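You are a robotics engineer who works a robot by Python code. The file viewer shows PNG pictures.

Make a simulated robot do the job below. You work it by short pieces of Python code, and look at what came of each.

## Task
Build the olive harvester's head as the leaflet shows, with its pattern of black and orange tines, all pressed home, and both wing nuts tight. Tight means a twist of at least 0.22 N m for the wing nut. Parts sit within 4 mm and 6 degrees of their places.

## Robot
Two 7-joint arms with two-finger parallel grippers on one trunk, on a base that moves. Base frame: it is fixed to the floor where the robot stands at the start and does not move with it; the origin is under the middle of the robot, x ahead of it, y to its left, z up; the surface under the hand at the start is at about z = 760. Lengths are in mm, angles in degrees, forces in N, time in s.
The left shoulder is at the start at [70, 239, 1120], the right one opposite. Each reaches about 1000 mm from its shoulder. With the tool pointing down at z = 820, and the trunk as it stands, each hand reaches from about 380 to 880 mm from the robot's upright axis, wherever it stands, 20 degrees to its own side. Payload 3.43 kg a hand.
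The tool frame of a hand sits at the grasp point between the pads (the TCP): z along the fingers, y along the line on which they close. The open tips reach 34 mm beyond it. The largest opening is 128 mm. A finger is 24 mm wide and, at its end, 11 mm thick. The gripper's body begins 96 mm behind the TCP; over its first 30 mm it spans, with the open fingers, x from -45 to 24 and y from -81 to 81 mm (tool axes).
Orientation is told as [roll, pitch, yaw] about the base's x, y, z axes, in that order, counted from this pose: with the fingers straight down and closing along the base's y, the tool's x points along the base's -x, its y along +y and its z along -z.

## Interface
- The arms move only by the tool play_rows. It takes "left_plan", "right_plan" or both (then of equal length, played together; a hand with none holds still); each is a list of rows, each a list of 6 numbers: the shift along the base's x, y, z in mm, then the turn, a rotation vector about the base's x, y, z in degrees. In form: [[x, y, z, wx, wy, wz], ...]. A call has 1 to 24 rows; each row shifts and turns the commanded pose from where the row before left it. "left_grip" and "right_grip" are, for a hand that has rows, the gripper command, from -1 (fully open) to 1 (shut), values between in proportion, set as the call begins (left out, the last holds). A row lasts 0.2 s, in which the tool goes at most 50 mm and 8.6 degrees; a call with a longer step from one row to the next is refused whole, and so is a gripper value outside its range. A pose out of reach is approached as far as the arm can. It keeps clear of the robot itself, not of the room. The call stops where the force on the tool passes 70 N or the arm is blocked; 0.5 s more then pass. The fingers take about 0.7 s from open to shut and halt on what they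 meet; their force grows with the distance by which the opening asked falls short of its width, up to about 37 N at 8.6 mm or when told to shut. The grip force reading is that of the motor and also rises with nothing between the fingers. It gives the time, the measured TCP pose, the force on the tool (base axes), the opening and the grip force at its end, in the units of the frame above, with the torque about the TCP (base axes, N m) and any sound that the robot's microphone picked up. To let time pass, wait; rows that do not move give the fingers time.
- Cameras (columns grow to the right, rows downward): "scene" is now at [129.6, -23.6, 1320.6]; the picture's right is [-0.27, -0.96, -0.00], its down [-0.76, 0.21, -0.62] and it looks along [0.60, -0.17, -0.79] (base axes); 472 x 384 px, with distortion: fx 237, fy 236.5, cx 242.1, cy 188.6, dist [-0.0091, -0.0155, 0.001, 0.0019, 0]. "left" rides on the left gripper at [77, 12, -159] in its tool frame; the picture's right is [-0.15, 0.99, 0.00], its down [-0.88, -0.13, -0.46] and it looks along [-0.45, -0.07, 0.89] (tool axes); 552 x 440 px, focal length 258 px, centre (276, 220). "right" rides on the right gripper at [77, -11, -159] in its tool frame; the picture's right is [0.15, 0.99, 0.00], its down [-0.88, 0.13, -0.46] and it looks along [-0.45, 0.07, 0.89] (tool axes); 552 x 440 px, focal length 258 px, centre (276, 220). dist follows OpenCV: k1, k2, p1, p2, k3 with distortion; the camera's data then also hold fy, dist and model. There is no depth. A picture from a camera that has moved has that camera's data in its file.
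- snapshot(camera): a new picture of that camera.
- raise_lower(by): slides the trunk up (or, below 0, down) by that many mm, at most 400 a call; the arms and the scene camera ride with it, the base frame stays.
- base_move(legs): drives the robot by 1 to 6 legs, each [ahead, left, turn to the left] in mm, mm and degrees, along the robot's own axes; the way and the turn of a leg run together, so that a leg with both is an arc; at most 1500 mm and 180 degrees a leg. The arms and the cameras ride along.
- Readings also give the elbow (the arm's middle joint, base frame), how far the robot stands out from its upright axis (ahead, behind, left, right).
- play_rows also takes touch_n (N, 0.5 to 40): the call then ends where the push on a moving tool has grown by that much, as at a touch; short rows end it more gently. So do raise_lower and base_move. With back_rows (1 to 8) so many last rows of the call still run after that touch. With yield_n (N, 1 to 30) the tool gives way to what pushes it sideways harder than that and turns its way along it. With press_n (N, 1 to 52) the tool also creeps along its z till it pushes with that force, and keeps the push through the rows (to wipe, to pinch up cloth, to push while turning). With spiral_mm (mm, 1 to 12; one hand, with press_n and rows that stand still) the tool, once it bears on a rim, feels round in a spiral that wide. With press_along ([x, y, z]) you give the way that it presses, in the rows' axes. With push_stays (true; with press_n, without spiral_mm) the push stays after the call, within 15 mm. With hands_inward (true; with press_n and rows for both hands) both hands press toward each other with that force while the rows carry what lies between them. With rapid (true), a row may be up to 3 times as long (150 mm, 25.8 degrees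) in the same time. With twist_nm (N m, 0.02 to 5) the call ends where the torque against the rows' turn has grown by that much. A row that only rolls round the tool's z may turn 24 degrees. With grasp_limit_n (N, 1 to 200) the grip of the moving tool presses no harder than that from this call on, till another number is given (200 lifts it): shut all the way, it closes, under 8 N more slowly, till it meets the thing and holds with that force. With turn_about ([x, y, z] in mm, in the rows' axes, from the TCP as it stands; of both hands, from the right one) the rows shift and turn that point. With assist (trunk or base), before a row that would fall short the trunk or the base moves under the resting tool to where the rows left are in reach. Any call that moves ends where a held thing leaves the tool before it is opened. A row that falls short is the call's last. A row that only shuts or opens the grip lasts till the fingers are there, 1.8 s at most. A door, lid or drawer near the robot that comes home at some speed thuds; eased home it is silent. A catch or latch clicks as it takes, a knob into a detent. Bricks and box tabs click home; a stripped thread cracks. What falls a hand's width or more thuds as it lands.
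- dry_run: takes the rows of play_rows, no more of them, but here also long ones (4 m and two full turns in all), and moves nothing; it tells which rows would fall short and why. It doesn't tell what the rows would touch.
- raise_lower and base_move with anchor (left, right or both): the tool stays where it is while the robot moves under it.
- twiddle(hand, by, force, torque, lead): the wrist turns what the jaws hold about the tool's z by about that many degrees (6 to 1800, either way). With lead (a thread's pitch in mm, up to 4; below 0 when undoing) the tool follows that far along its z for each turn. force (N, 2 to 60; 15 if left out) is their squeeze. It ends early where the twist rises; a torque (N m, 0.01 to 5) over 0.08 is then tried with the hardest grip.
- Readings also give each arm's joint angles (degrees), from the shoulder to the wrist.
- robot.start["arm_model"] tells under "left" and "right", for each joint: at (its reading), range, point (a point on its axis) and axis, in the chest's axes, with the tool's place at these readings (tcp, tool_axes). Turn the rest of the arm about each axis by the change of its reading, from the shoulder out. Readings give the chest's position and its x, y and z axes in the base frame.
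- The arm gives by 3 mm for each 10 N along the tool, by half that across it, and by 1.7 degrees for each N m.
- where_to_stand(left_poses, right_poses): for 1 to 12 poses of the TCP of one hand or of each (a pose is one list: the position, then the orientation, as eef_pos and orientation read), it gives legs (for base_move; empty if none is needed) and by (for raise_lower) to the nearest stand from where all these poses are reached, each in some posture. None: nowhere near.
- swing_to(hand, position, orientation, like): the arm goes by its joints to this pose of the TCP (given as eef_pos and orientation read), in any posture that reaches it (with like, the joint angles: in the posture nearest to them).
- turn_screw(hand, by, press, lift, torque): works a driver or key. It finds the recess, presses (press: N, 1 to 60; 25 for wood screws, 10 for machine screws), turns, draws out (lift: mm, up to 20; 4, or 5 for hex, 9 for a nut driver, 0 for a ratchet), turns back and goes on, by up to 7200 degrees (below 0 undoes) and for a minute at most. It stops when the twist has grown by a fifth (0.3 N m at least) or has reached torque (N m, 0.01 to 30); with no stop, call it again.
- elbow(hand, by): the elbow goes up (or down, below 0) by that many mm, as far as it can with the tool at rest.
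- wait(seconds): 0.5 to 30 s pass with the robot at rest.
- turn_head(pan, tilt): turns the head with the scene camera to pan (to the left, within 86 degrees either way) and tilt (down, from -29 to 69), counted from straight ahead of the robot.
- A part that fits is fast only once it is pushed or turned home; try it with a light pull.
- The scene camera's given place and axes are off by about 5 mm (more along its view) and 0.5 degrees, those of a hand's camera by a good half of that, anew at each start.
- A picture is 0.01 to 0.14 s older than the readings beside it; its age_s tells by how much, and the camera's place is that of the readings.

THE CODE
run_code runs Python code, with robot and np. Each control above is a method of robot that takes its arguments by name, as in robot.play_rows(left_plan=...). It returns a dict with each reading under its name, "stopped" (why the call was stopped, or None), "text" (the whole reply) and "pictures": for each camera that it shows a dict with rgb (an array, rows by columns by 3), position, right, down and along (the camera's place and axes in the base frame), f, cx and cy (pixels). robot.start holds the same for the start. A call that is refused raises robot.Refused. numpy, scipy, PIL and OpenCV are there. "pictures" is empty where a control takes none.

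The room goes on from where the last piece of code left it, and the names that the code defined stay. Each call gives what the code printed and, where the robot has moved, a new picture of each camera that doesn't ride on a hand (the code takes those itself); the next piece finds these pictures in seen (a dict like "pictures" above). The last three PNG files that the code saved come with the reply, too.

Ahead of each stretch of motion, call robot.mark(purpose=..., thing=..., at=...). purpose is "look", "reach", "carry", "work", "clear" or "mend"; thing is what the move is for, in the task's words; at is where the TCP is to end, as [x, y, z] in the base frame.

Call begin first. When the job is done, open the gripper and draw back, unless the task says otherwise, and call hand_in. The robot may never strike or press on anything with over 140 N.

Request:
begin()

```text
The code runs in /workdir/runs/start0.
clock: 0.0
left_eef_pos: [667.3, -24.7, 1093.9]
left_orientation: [0.2, 0.0, 0.2]
left_contact_force: [0.1, 0.1, -0.3]
left_torque: [0.0, 0.02, 0.0]
left_gripper_width: 128.1
left_grasp_force: 0.0
left_joint angles: [97.6, 3.1, -65.9, 65.0, 86.4, -115.3, 62.7]
left_elbow: [490.1, 230.9, 1187.7]
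right_eef_pos: [423.9, -513.9, 1107.8]
right_orientation: [0.2, 0.2, 0.0]
right_contact_force: [-0.8, 1.0, -0.5]
right_torque: [0.03, 0.03, 0.02]
right_gripper_width: 128.3
right_grasp_force: 0.1
right_joint angles: [1.0, 118.1, 10.6, 110.0, 120.1, -90.3, 22.5]
right_elbow: [100.0, -614.8, 1325.3]
trunk travel left (down, up): [-600.0, 340.0]
robot x, y, heading: [-1.5, -1.2, 0.1]
stands out: [722.0, 299.0, 315.0, 702.0]
chest position: [4.6, -1.8, 1119.9]
chest axes: [[1.0, 0.0, -0.0036], [0.0, 1.0, 0.002], [0.0036, -0.002, 1.0]]
head pan, tilt: [-15.6, 51.6]
at 0 s; pictures: scene
```

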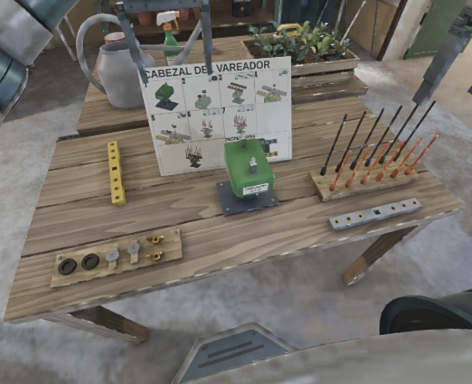

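```python
from PIL import Image
import cv2, json
print({k:(v if k not in('pictures','arm_model','text') else '...') for k,v in robot.start.items()})
print(robot.start['arm_model'])
def sv(p,name,sc=2,box=None):
    im=Image.fromarray(p['rgb'])
    if box: im=im.crop(box)
    im=im.resize((int(im.width*sc),int(im.height*sc)),Image.LANCZOS); im.save(name)
P={}
for c in ['scene','left','right']:
    r=robot.snapshot(camera=c)
    p=r['pictures'][c]; P[c]=p
    print(c,{k:v for k,v in p.items() if k!='rgb'})
    sv(p,c+'.png',2.5)
```

```text
{'stopped': None, 'text': '...', 'clock': 0.0, 'left_eef_pos': [667.3, -24.7, 1093.9], 'left_orientation': [0.2, 0.0, 0.2], 'left_contact_force': [0.1, 0.1, -0.3], 'left_torque': [0.0, 0.02, 0.0], 'left_gripper_width': 128.1, 'left_grasp_force': 0.0, 'left_joint angles': [97.6, 3.1, -65.9, 65.0, 86.4, -115.3, 62.7], 'left_elbow': [490.1, 230.9, 1187.7], 'right_eef_pos': [423.9, -513.9, 1107.8], 'right_orientation': [0.2, 0.2, 0.0], 'right_contact_force': [-0.8, 1.0, -0.5], 'right_torque': [0.03, 0.03, 0.02], 'right_gripper_width': 128.3, 'right_grasp_force': 0.1, 'right_joint angles': [1.0, 118.1, 10.6, 110.0, 120.1, -90.3, 22.5], 'right_elbow': [100.0, -614.8, 1325.3], 'trunk travel left (down, up)': [-600.0, 340.0], 'robot x, y, heading': [-1.5, -1.2, 0.1], 'stands out': [722.0, 299.0, 315.0, 702.0], 'chest position': [4.6, -1.8, 1119.9], 'chest axes': [[1.0, 0.0, -0.0036], [0.0, 1.0, 0.002], [0.0036, -0.002, 1.0]], 'head pan, tilt': [-15.6, 51.6], 'pictures': '...', 'arm_model': '...'}
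{'left': {'at': [97.61, 3.11, -65.85, 65.0, 86.44, -115.32, 62.75], 'range': [[-66.0, 170.0], [-23.0, 147.0], [-147.0, 147.0], [2.0, 144.0], [-164.0, 164.0], [-115.0, 115.0], [-172.0, 172.0]], 'point': [[66.0, 165.6, 0.3], [66.0, 241.7, 0.1], [193.1, 248.7, 17.6], [489.5, 235.4, 71.8], [563.3, 163.1, 116.7], [657.6, -20.4, 215.7], [657.9, -20.6, 160.7]], 'axis': [[0.0, -1.0, 0.002], [-0.1361, 0.002, 0.9907], [-0.9892, -0.0545, -0.1357], [0.1461, -0.4104, -0.9001], [-0.4121, 0.802, -0.4325], [-0.8885, -0.4588, -0.0041], [-0.0061, 0.0028, 1.0]], 'slides': [False, False, False, False, False, False, False], 'tcp': [659.0, -21.1, -20.3], 'tool_axes': [[-1.0, -0.001, -0.0061], [-0.0009, 1.0, -0.0028], [0.0061, -0.0028, -1.0]]}, 'right': {'at': [1.0, 118.11, 10.57, 109.96, 120.14, -90.31, 22.48], 'range': [[-66.0, 170.0], [-23.0, 147.0], [-147.0, 147.0], [2.0, 144.0], [-164.0, 164.0], [-115.0, 115.0], [-172.0, 172.0]], 'point': [[66.0, -161.0, 0.9], [66.0, -237.2, 1.1], [64.7, -350.4, 61.9], [93.7, -611.8, 209.6], [203.8, -596.6, 227.2], [415.3, -509.1, 229.5], [415.6, -509.3, 174.5]], 'axis': [[0.0, -1.0, 0.002], [-0.9998, 0.0, -0.021], [-0.0099, -0.8811, 0.4729], [-0.2017, 0.4649, 0.8621], [0.9239, 0.3824, 0.0099], [0.3824, -0.924, 0.0053], [0.0062, -0.0031, -1.0]], 'slides': [False, False, False, False, False, False, False], 'tcp': [416.7, -509.8, -6.5], 'tool_axes': [[-1.0, -0.0001, -0.0062], [-0.0001, 1.0, -0.0031], [0.0062, -0.0031, -1.0]]}}
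scene {'position': array([ 129.6,  -23.6, 1320.6]), 'right': array([-0.2687, -0.9632, -0.001 ]), 'down': array([-0.7571,  0.2119, -0.618 ]), 'along': array([ 0.5955, -0.1653, -0.7862]), 'f': 237.0, 'cx': 242.1, 'cy': 188.6, 'fy': 236.5, 'dist': array([-0.0091, -0.0155,  0.001 ,  0.0019,  0.    ]), 'model': 'radial', 'age_s': 0.03}
left {'position': array([ 589.9,  -14.2, 1252.6]), 'right': array([1.469e-01, 9.892e-01, 9.000e-04]), 'down': array([ 0.8814, -0.1313,  0.4539]), 'along': array([ 0.4491, -0.0658, -0.8911]), 'f': 257.5, 'cx': 276.0, 'cy': 220.0, 'age_s': 0.032}
right {'position': array([ 348. , -525.1, 1266.4]), 'right': array([-0.1471,  0.9891,  0.0012]), 'down': array([0.8816, 0.1306, 0.4536]), 'along': array([ 0.4484,  0.0677, -0.8912]), 'f': 257.5, 'cx': 276.0, 'cy': 220.0, 'age_s': 0.024}
at 0 s; pictures: scene.png, left.png, right.png
```

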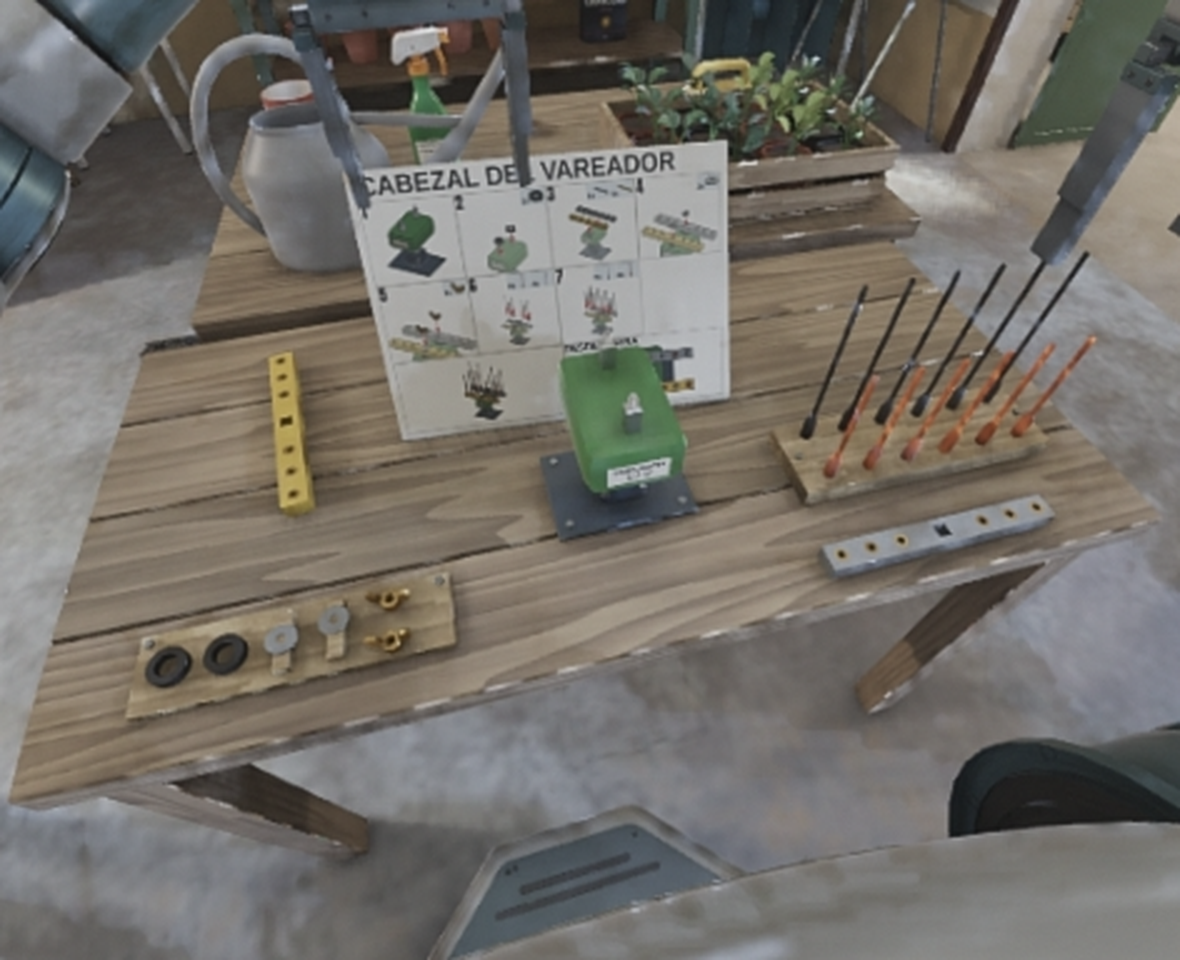

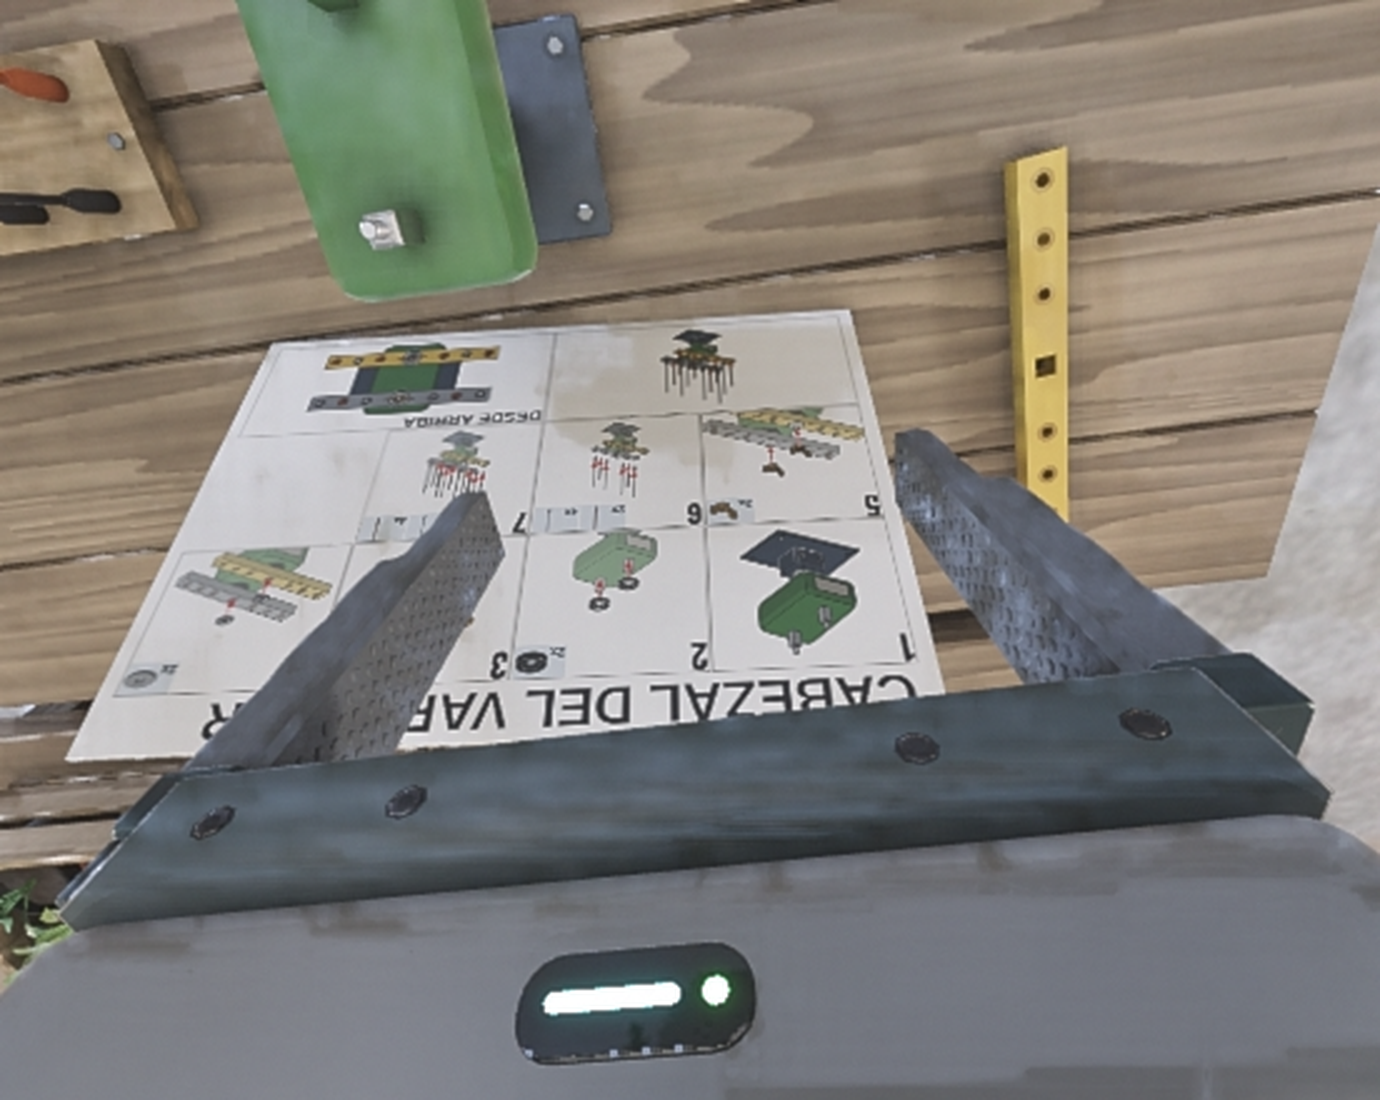

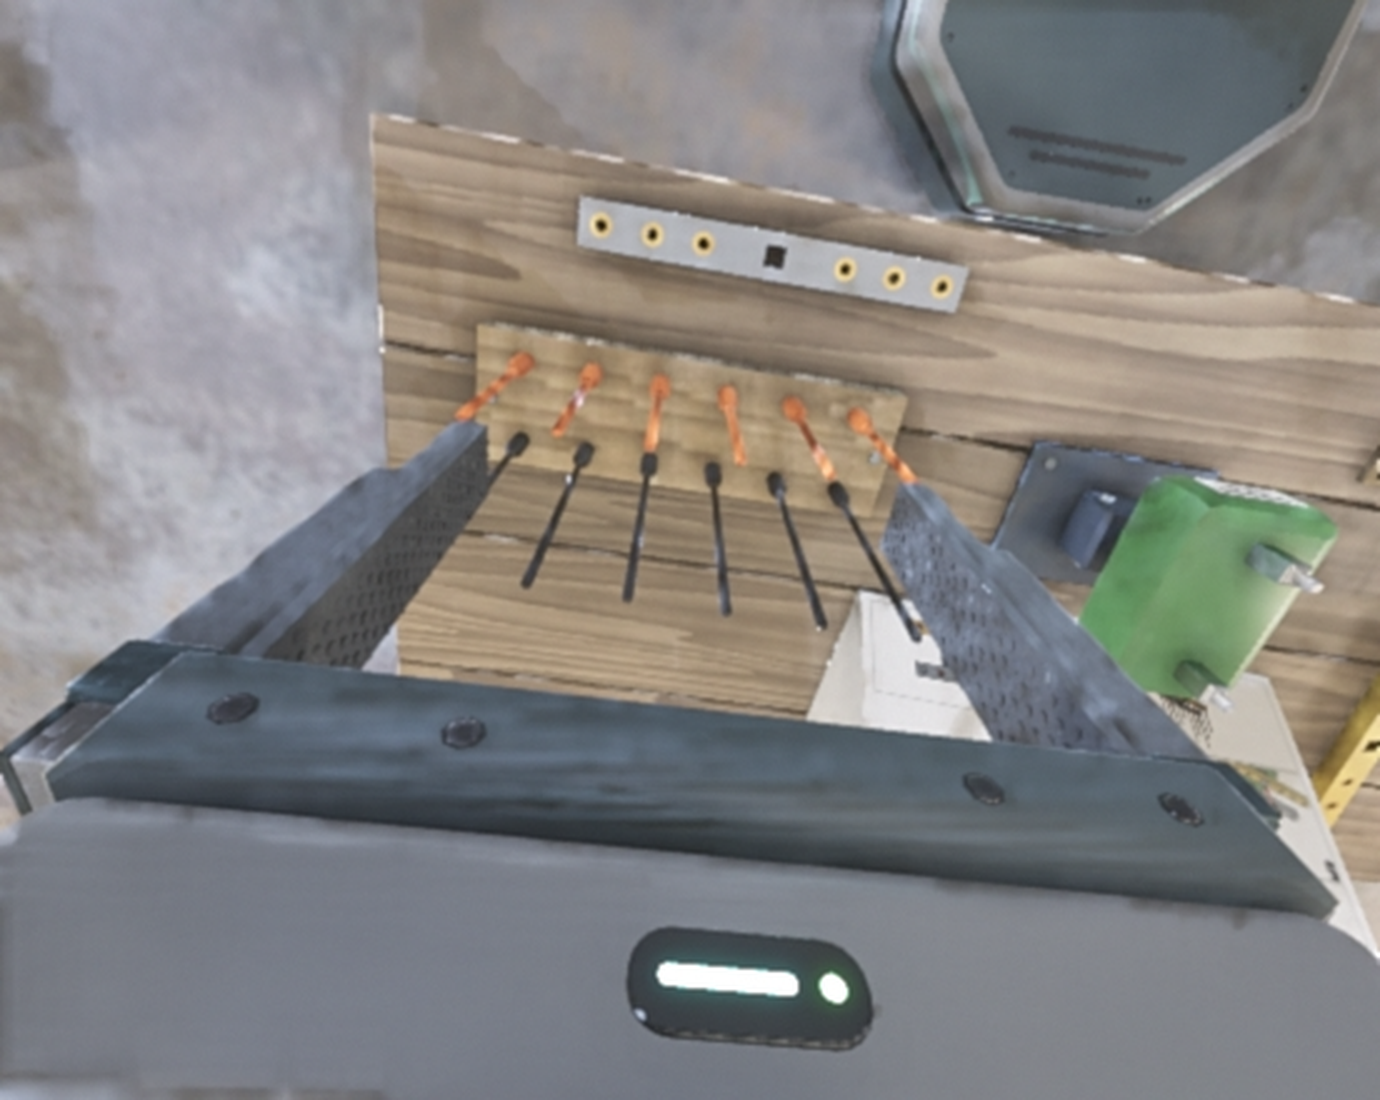

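```python
im=Image.fromarray(P['left']['rgb'])
a=im.crop((90,115,360,310)).rotate(180).resize((270*5,195*5),Image.LANCZOS); a.save('a.png')
a=im.crop((110,128,220,178)).rotate(180).resize((110*12,50*12),Image.BICUBIC); a.save('b.png')
sv(P['scene'],'c.png',7,(130,50,310,190))
```

```text
at 0 s; pictures: a.png, b.png, c.png
```

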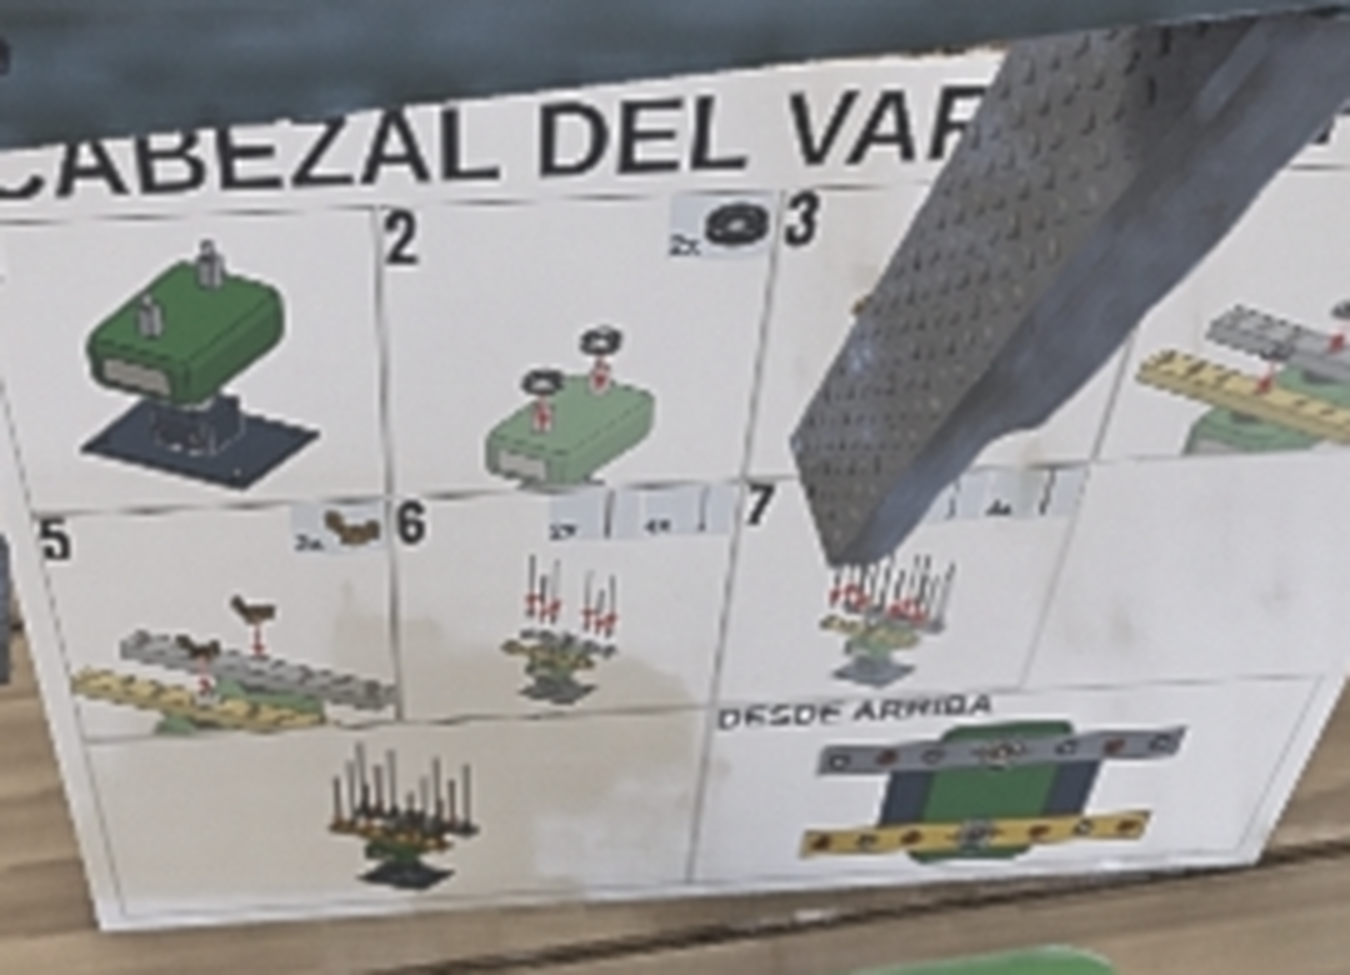

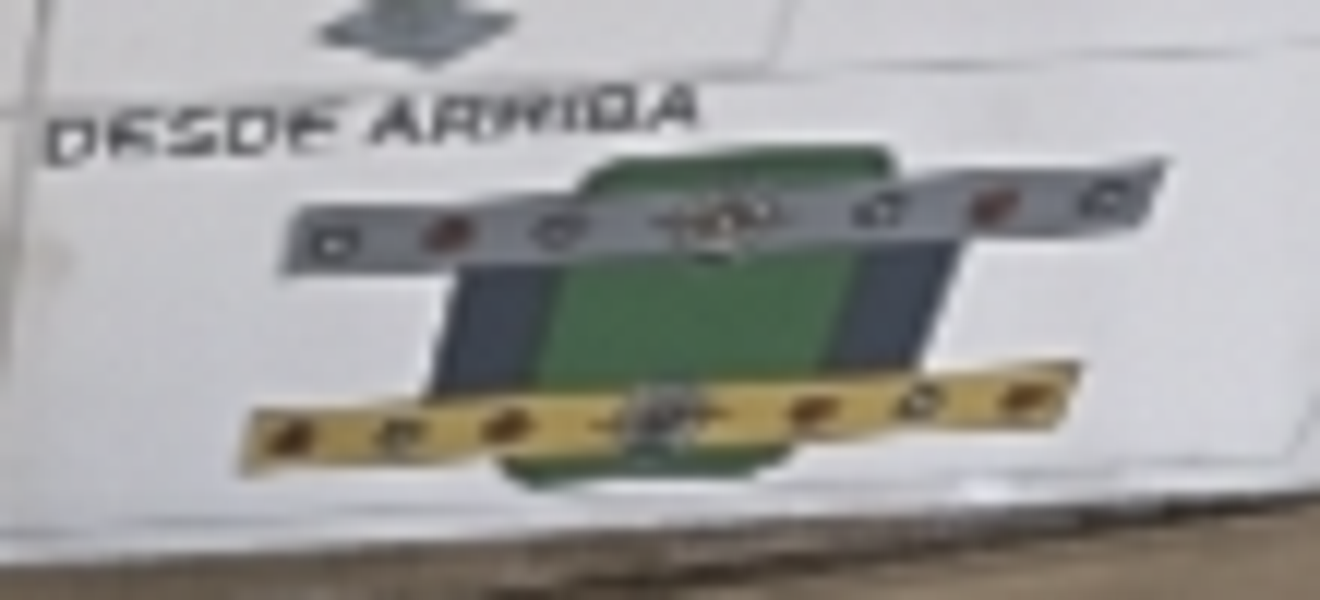

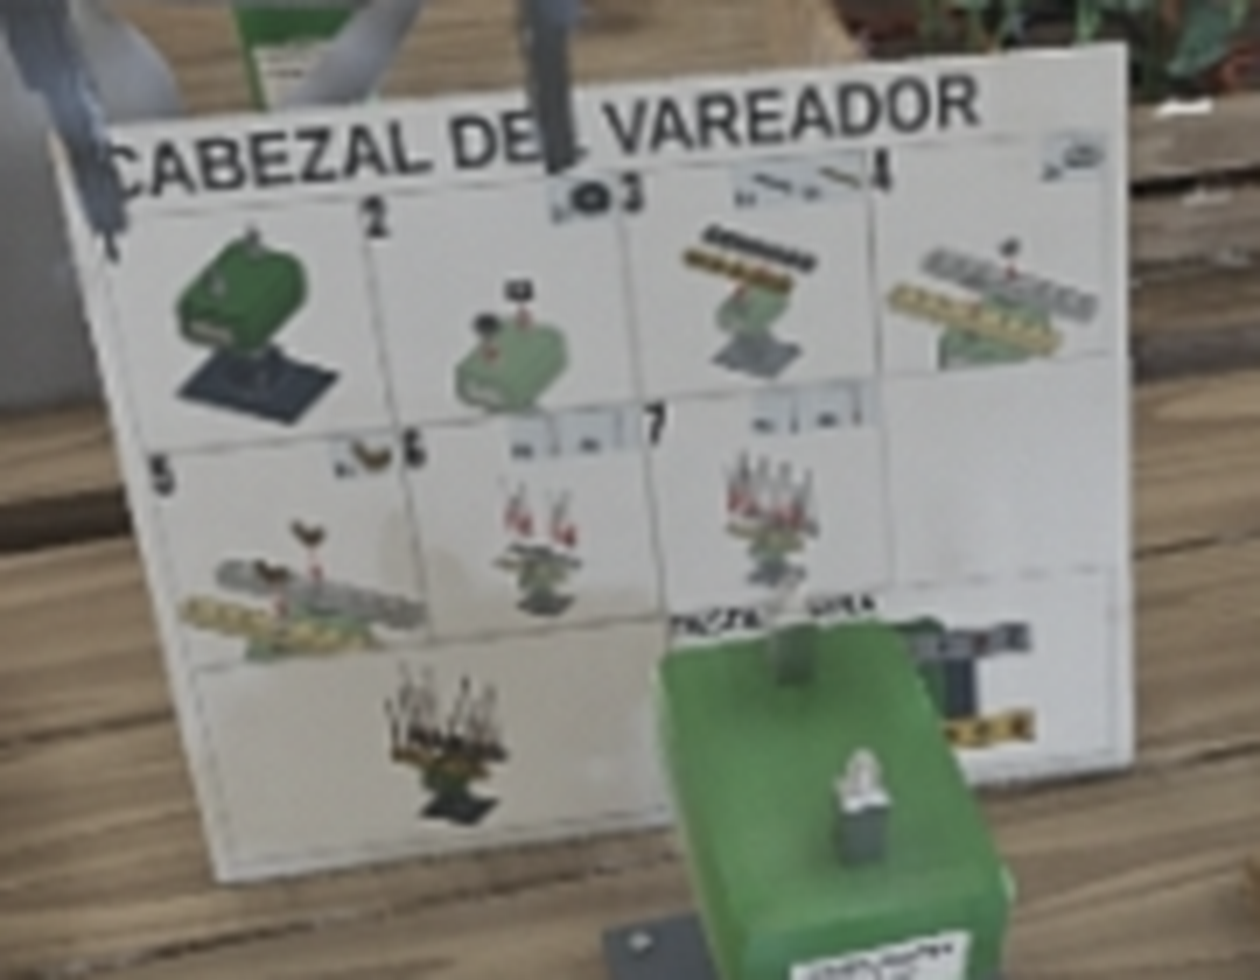

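```python
from scipy.spatial.transform import Rotation as Rot
from scipy.optimize import least_squares
from PIL import ImageDraw
def ray(p,u,v):
    if 'dist' in p:
        K=np.array([[p['f'],0,p['cx']],[0,p['fy'],p['cy']],[0,0,1.]])
        x,y=cv2.undistortPoints(np.array([[[u,v]]],float),K,np.array(p['dist']))[0,0]
    else: x,y=(u-p['cx'])/p['f'],(v-p['cy'])/p['f']
    d=np.array(p['along'])+x*np.array(p['right'])+y*np.array(p['down'])
    return np.array(p['position'],float),d/np.linalg.norm(d)
def proj(p,X):
    X=np.atleast_2d(np.array(X,float))-p['position']
    c=np.stack([X@p['right'],X@p['down'],X@p['along']],1)
    if 'dist' in p:
        K=np.array([[p['f'],0,p['cx']],[0,p['fy'],p['cy']],[0,0,1.]])
        return cv2.projectPoints(c,np.zeros(3),np.zeros(3),K,np.array(p['dist']))[0][:,0].squeeze()
    return (c[:,:2]/c[:,2:]*p['f']+[p['cx'],p['cy']]).squeeze()
def onz(p,u,v,z):
    o,d=ray(p,u,v); return o+d*(z-o[2])/d[2]
def tri(*obs):
    A=np.zeros((3,3));b=np.zeros(3);rs=[ray(*o) for o in obs]
    for o,d in rs:
        M=np.eye(3)-np.outer(d,d);A+=M;b+=M@o
    X=np.linalg.solve(A,b)
    return X.round(1),[round(float(np.linalg.norm(np.cross(X-o,d))),1) for o,d in rs]
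def zoom(p,name,box,sc=8,pts=None,step=10):
    # pixel centre (u,v) is drawn at ((u-x0+.5)*sc,(v-y0+.5)*sc)
    x0,y0,x1,y1=box
    im=Image.fromarray(p['rgb']).crop(box).resize(((x1-x0)*sc,(y1-y0)*sc),Image.BICUBIC)
    d=ImageDraw.Draw(im)
    for u in range((x0//step+1)*step,x1,step):
        X=(u-x0+.5)*sc; d.line([(X,0),(X,8)],fill=(255,255,0)); d.text((X+2,8),str(u),fill=(255,255,0))
    for v in range((y0//step+1)*step,y1,step):
        Y=(v-y0+.5)*sc; d.line([(0,Y),(8,Y)],fill=(255,255,0)); d.text((10,Y-5),str(v),fill=(255,255,0))
    if pts is not None:
        for q in np.atleast_2d(pts):
            X,Y=(q[0]-x0+.5)*sc,(q[1]-y0+.5)*sc
            d.line([(X-4,Y),(X+4,Y)],fill=(255,0,255)); d.line([(X,Y-4),(X,Y+4)],fill=(255,0,255))
    im.save(name)
np.set_printoptions(suppress=True,precision=2,linewidth=150)
S0,L0,R0=P['scene'],P['left'],P['right']
zoom(S0,'a.png',(40,215,200,295),8)
zoom(S0,'b.png',(295,90,455,240),8)
zoom(S0,'c.png',(200,125,300,225),10)
```

```text
at 0 s; pictures: a.png, b.png, c.png
```

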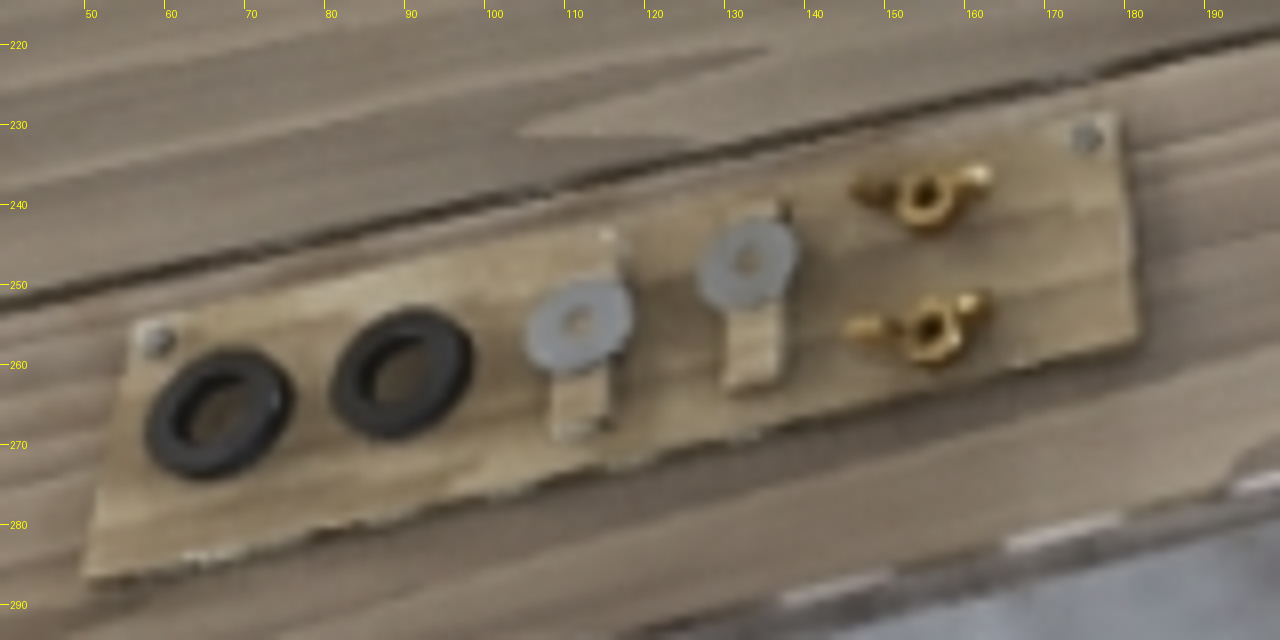

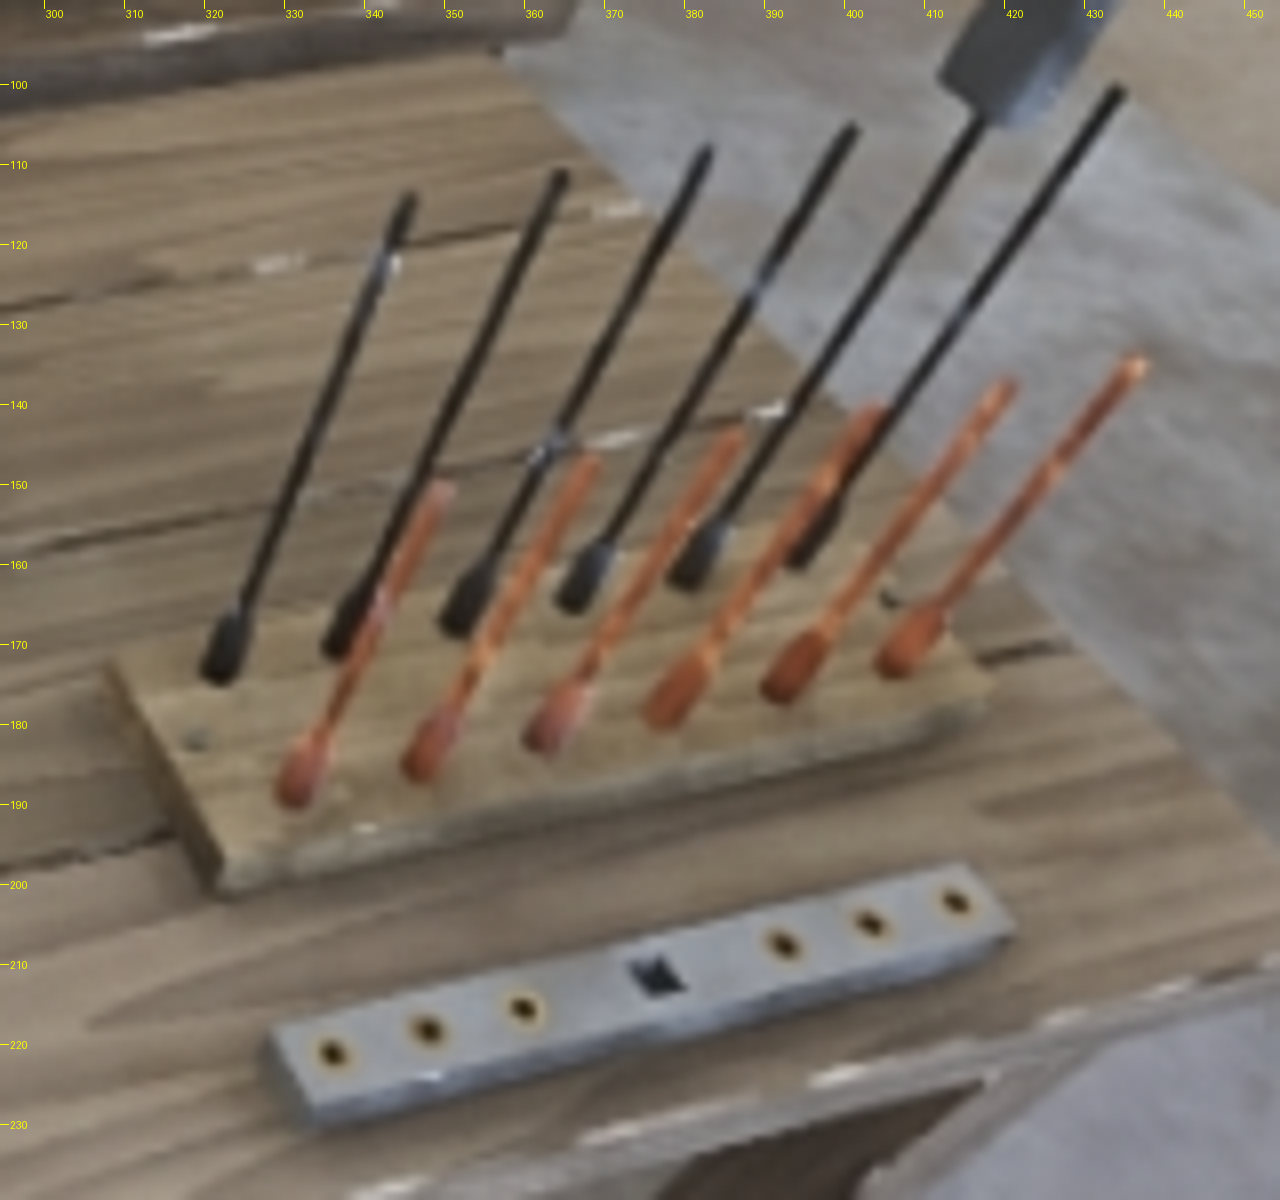

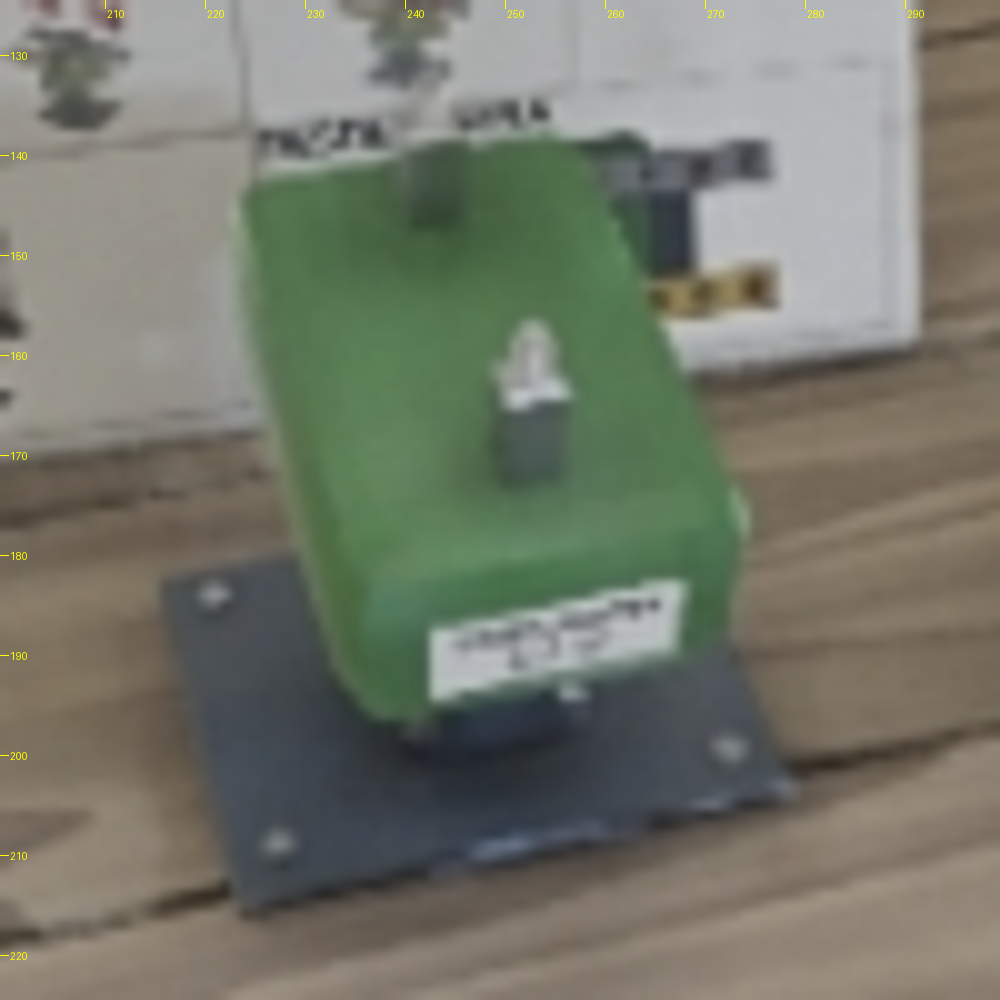

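```python
zoom(R0,'a.png',(170,65,400,265),6)
zoom(R0,'b.png',(400,165,552,310),8)
zoom(L0,'c.png',(0,0,260,130),5)
```

```text
at 0 s; pictures: a.png, b.png, c.png
```

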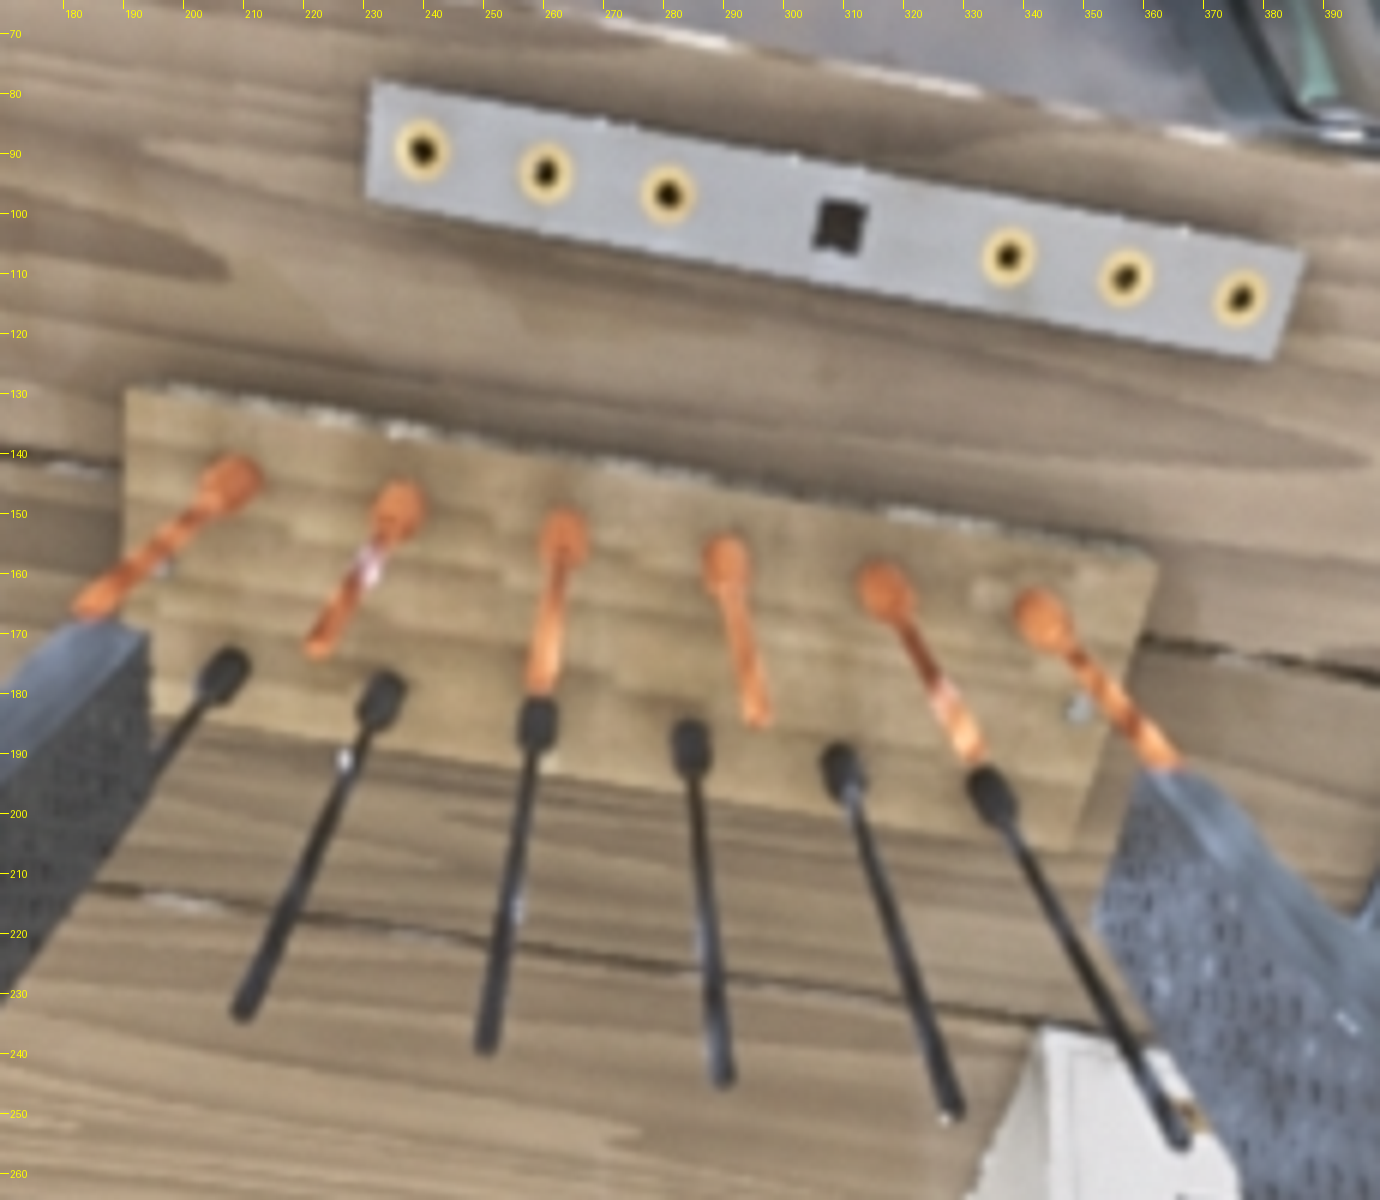

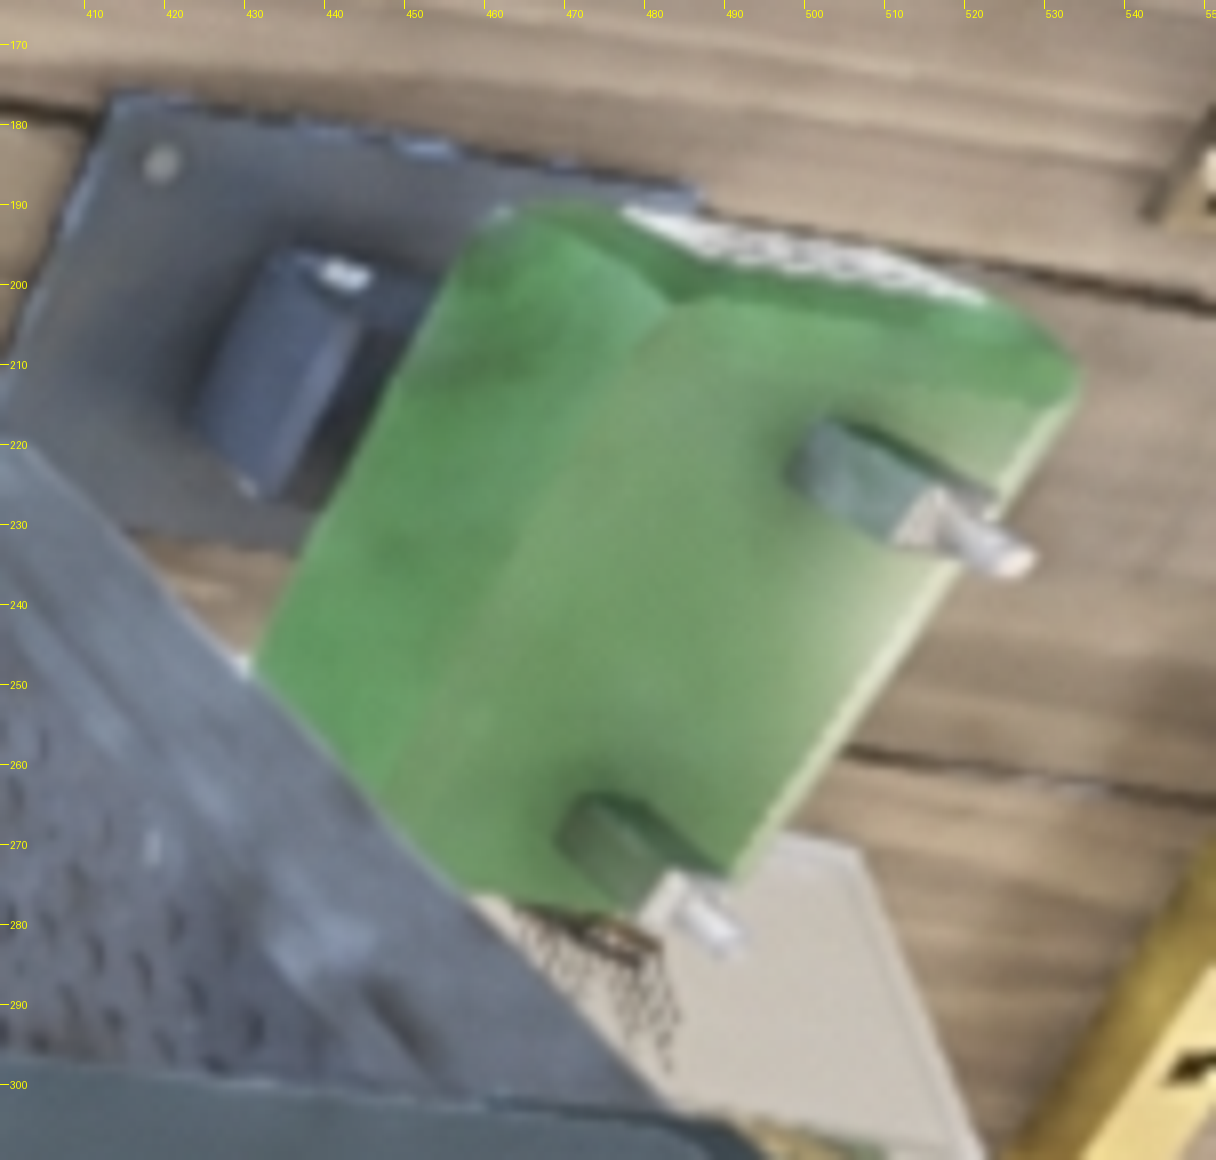

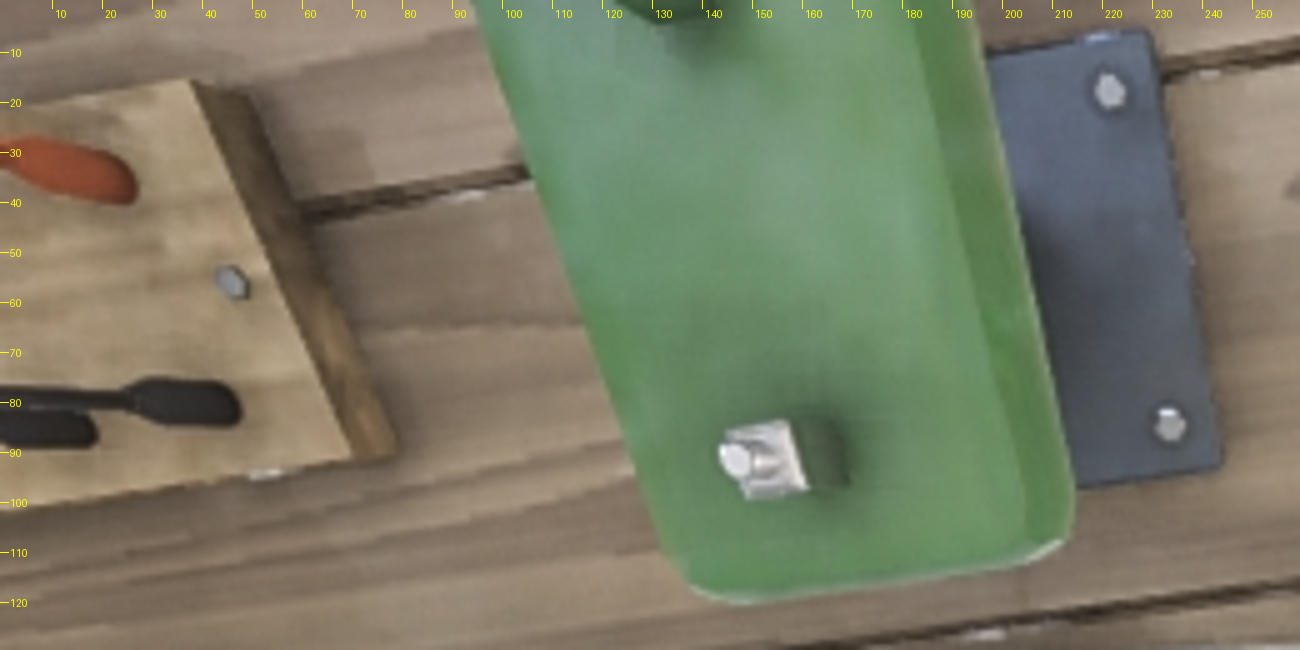

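```python
def uz(box,sc,X,Y): return (box[0]+X/sc-.5, box[1]+Y/sc-.5)
sA=lambda X,Y:(S0,*uz((40,215),8,X,Y)); sB=lambda X,Y:(S0,*uz((295,90),8,X,Y)); sC=lambda X,Y:(S0,*uz((200,125),10,X,Y))
rA=lambda X,Y:(R0,*uz((170,65),6,X,Y)); rB=lambda X,Y:(R0,*uz((400,165),8,X,Y)); lC=lambda X,Y:(L0,*uz((0,0),5,X,Y))
print('front stud top',tri(sC(534,332),rB(1016,562)))
print('back stud top',tri(rB(728,942),lC(735,458)), tri(rB(728,942),lC(735,458),sC(434,95)))
print('front sq top',tri(sC(531,381),rB(942,520)))
print('back sq top',tri(rB(686,903),lC(765,460)))
print('plate screws',tri(sC(213,595),lC(1169,425)),tri(sC(279,843),lC(1110,91)),tri(sC(730,748),rB(161,163)))
print('rack screw',tri(sB(196,740),lC(232,283)),tri(rA(1079,709),lC(232,283)),tri(sB(196,740),rA(1079,709)))
for s,r in zip([(333,1054),(429,1030),(524,1008),(656,977),(785,944),(871,923),(956,903)],[(1241,298),(1126,278),(1008,256),(840,227),(668,194),(546,173),(423,151)]):
    print('grey',tri(sB(*s),rA(*r)))
for s,r in zip([(408,199),(561,176),(706,151),(851,129)],[(1180,1140),(953,1110),(722,1079),(487,1046)]):
    print('black top',tri(sB(*s),rA(*r)))
for s,r in zip([(733,434),(1007,385),(1135,366)],[(758,715),(319,647),(90,606)]):
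    print('or top',tri(sB(*s),rA(*r)))
for s,r in zip([(219,667),(459,622),(574,598),(686,576)],[(985,785),(690,738),(540,716),(386,693)]):
    print('black bot',tri(sB(*s),rA(*r)))
for s,r in zip([(295,791),(422,766),(544,736),(664,712),(780,686),(895,660)],[(1037,611),(881,584),(725,557),(565,530),(402,503),(238,478)]):
    print('or bot',tri(sB(*s),rA(*r)))
for n,q,z in [('ring1',(219,413),780),('ring2',(402,373),780),('w1',(580,324),790),('w2',(749,262),790),('n1',(927,196),780),('n2',(931,330),780),('c',(88,578),772),('c',(1140,340),772),('c',(1117,114),772),('c',(133,322),772)]:
    print(n,onz(*sA(*q),z))
zoom(L0,'a.png',(380,50,460,220),7)
zoom(S0,'b.png',(95,130,140,215),12)
```

```text
front stud top (array([ 479.8, -146.9,  954.1]), [3.2, 3.2])
back stud top (array([ 570.1, -148.8,  947.8]), [2.1, 2.1]) (array([ 570.6, -148.6,  949.4]), [3.1, 1.5, 1.9])
front sq top (array([ 480. , -146.9,  938.6]), [3.3, 3.3])
back sq top (array([ 570.6, -147.9,  935.3]), [2.2, 2.2])
plate screws (array([573.5, -81.6, 778.9]), [0.0, 0.0]) (array([485.1, -80.1, 775.9]), [0.2, 0.2]) (array([ 478.9, -211.7,  774. ]), [3.9, 3.9])
rack screw (array([ 494.5, -355.7,  789.5]), [1.5, 1.5]) (array([ 491.1, -358.5,  781.8]), [2.1, 2.1]) (array([ 491. , -358.2,  789. ]), [4.1, 4.1])
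grey (array([ 363.8, -344.2,  782.5]), [3.2, 3.2])
grey (array([ 363.4, -379. ,  782.8]), [3.1, 3.1])
grey (array([ 362.7, -414.3,  782.4]), [3.0, 3.0])
grey (array([ 361.9, -463.9,  782.5]), [2.5, 2.5])
grey (array([ 360.8, -513.7,  783.7]), [2.6, 2.6])
grey (array([ 360.5, -548.4,  783.4]), [2.5, 2.5])
grey (array([ 359.9, -583.1,  783.2]), [2.2, 2.2])
black top (array([ 519.9, -382.1,  994.6]), [2.9, 2.9])
black top (array([ 518.9, -432.1,  994.7]), [2.4, 2.4])
black top (array([ 518.3, -481.5,  995.2]), [2.6, 2.6])
black top (array([ 516.2, -530.8,  996.5]), [2.1, 2.1])
or top (array([ 458.9, -480.6,  935. ]), [2.5, 2.5])
or top (array([ 456.5, -579.2,  935.8]), [1.6, 1.6])
or top (array([ 455. , -629.3,  934.5]), [1.5, 1.5])
black bot (array([ 520.6, -382.2,  790. ]), [3.9, 3.9])
black bot (array([ 517.9, -481.8,  790.1]), [3.1, 3.1])
black bot (array([ 517. , -531.1,  791. ]), [2.8, 2.8])
black bot (array([ 516.3, -580.9,  790.8]), [2.4, 2.4])
or bot (array([ 460.7, -380.8,  789.7]), [3.2, 3.2])
or bot (array([ 459.4, -431.1,  789.1]), [2.9, 2.9])
or bot (array([ 458.5, -480.5,  790.7]), [3.5, 3.5])
or bot (array([ 457.3, -530.4,  790.3]), [3.2, 3.2])
or bot (array([ 456.5, -580.2,  790.7]), [3.3, 3.3])
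or bot (array([ 455.5, -629.3,  792.4]), [2.8, 2.8])
ring1 [427.56 319.96 780.  ]
ring2 [426.28 268.14 780.  ]
w1 [422.72 212.87 790.  ]
w2 [429.65 164.48 790.  ]
n1 [443.25 114.14 780.  ]
n2 [398.36 115.28 780.  ]
c [390.27 354.73 772.  ]
c [382.33  56.63 772.  ]
c [461.11  54.77 772.  ]
c [469.62 356.18 772.  ]
at 0 s; pictures: a.png, b.png
```

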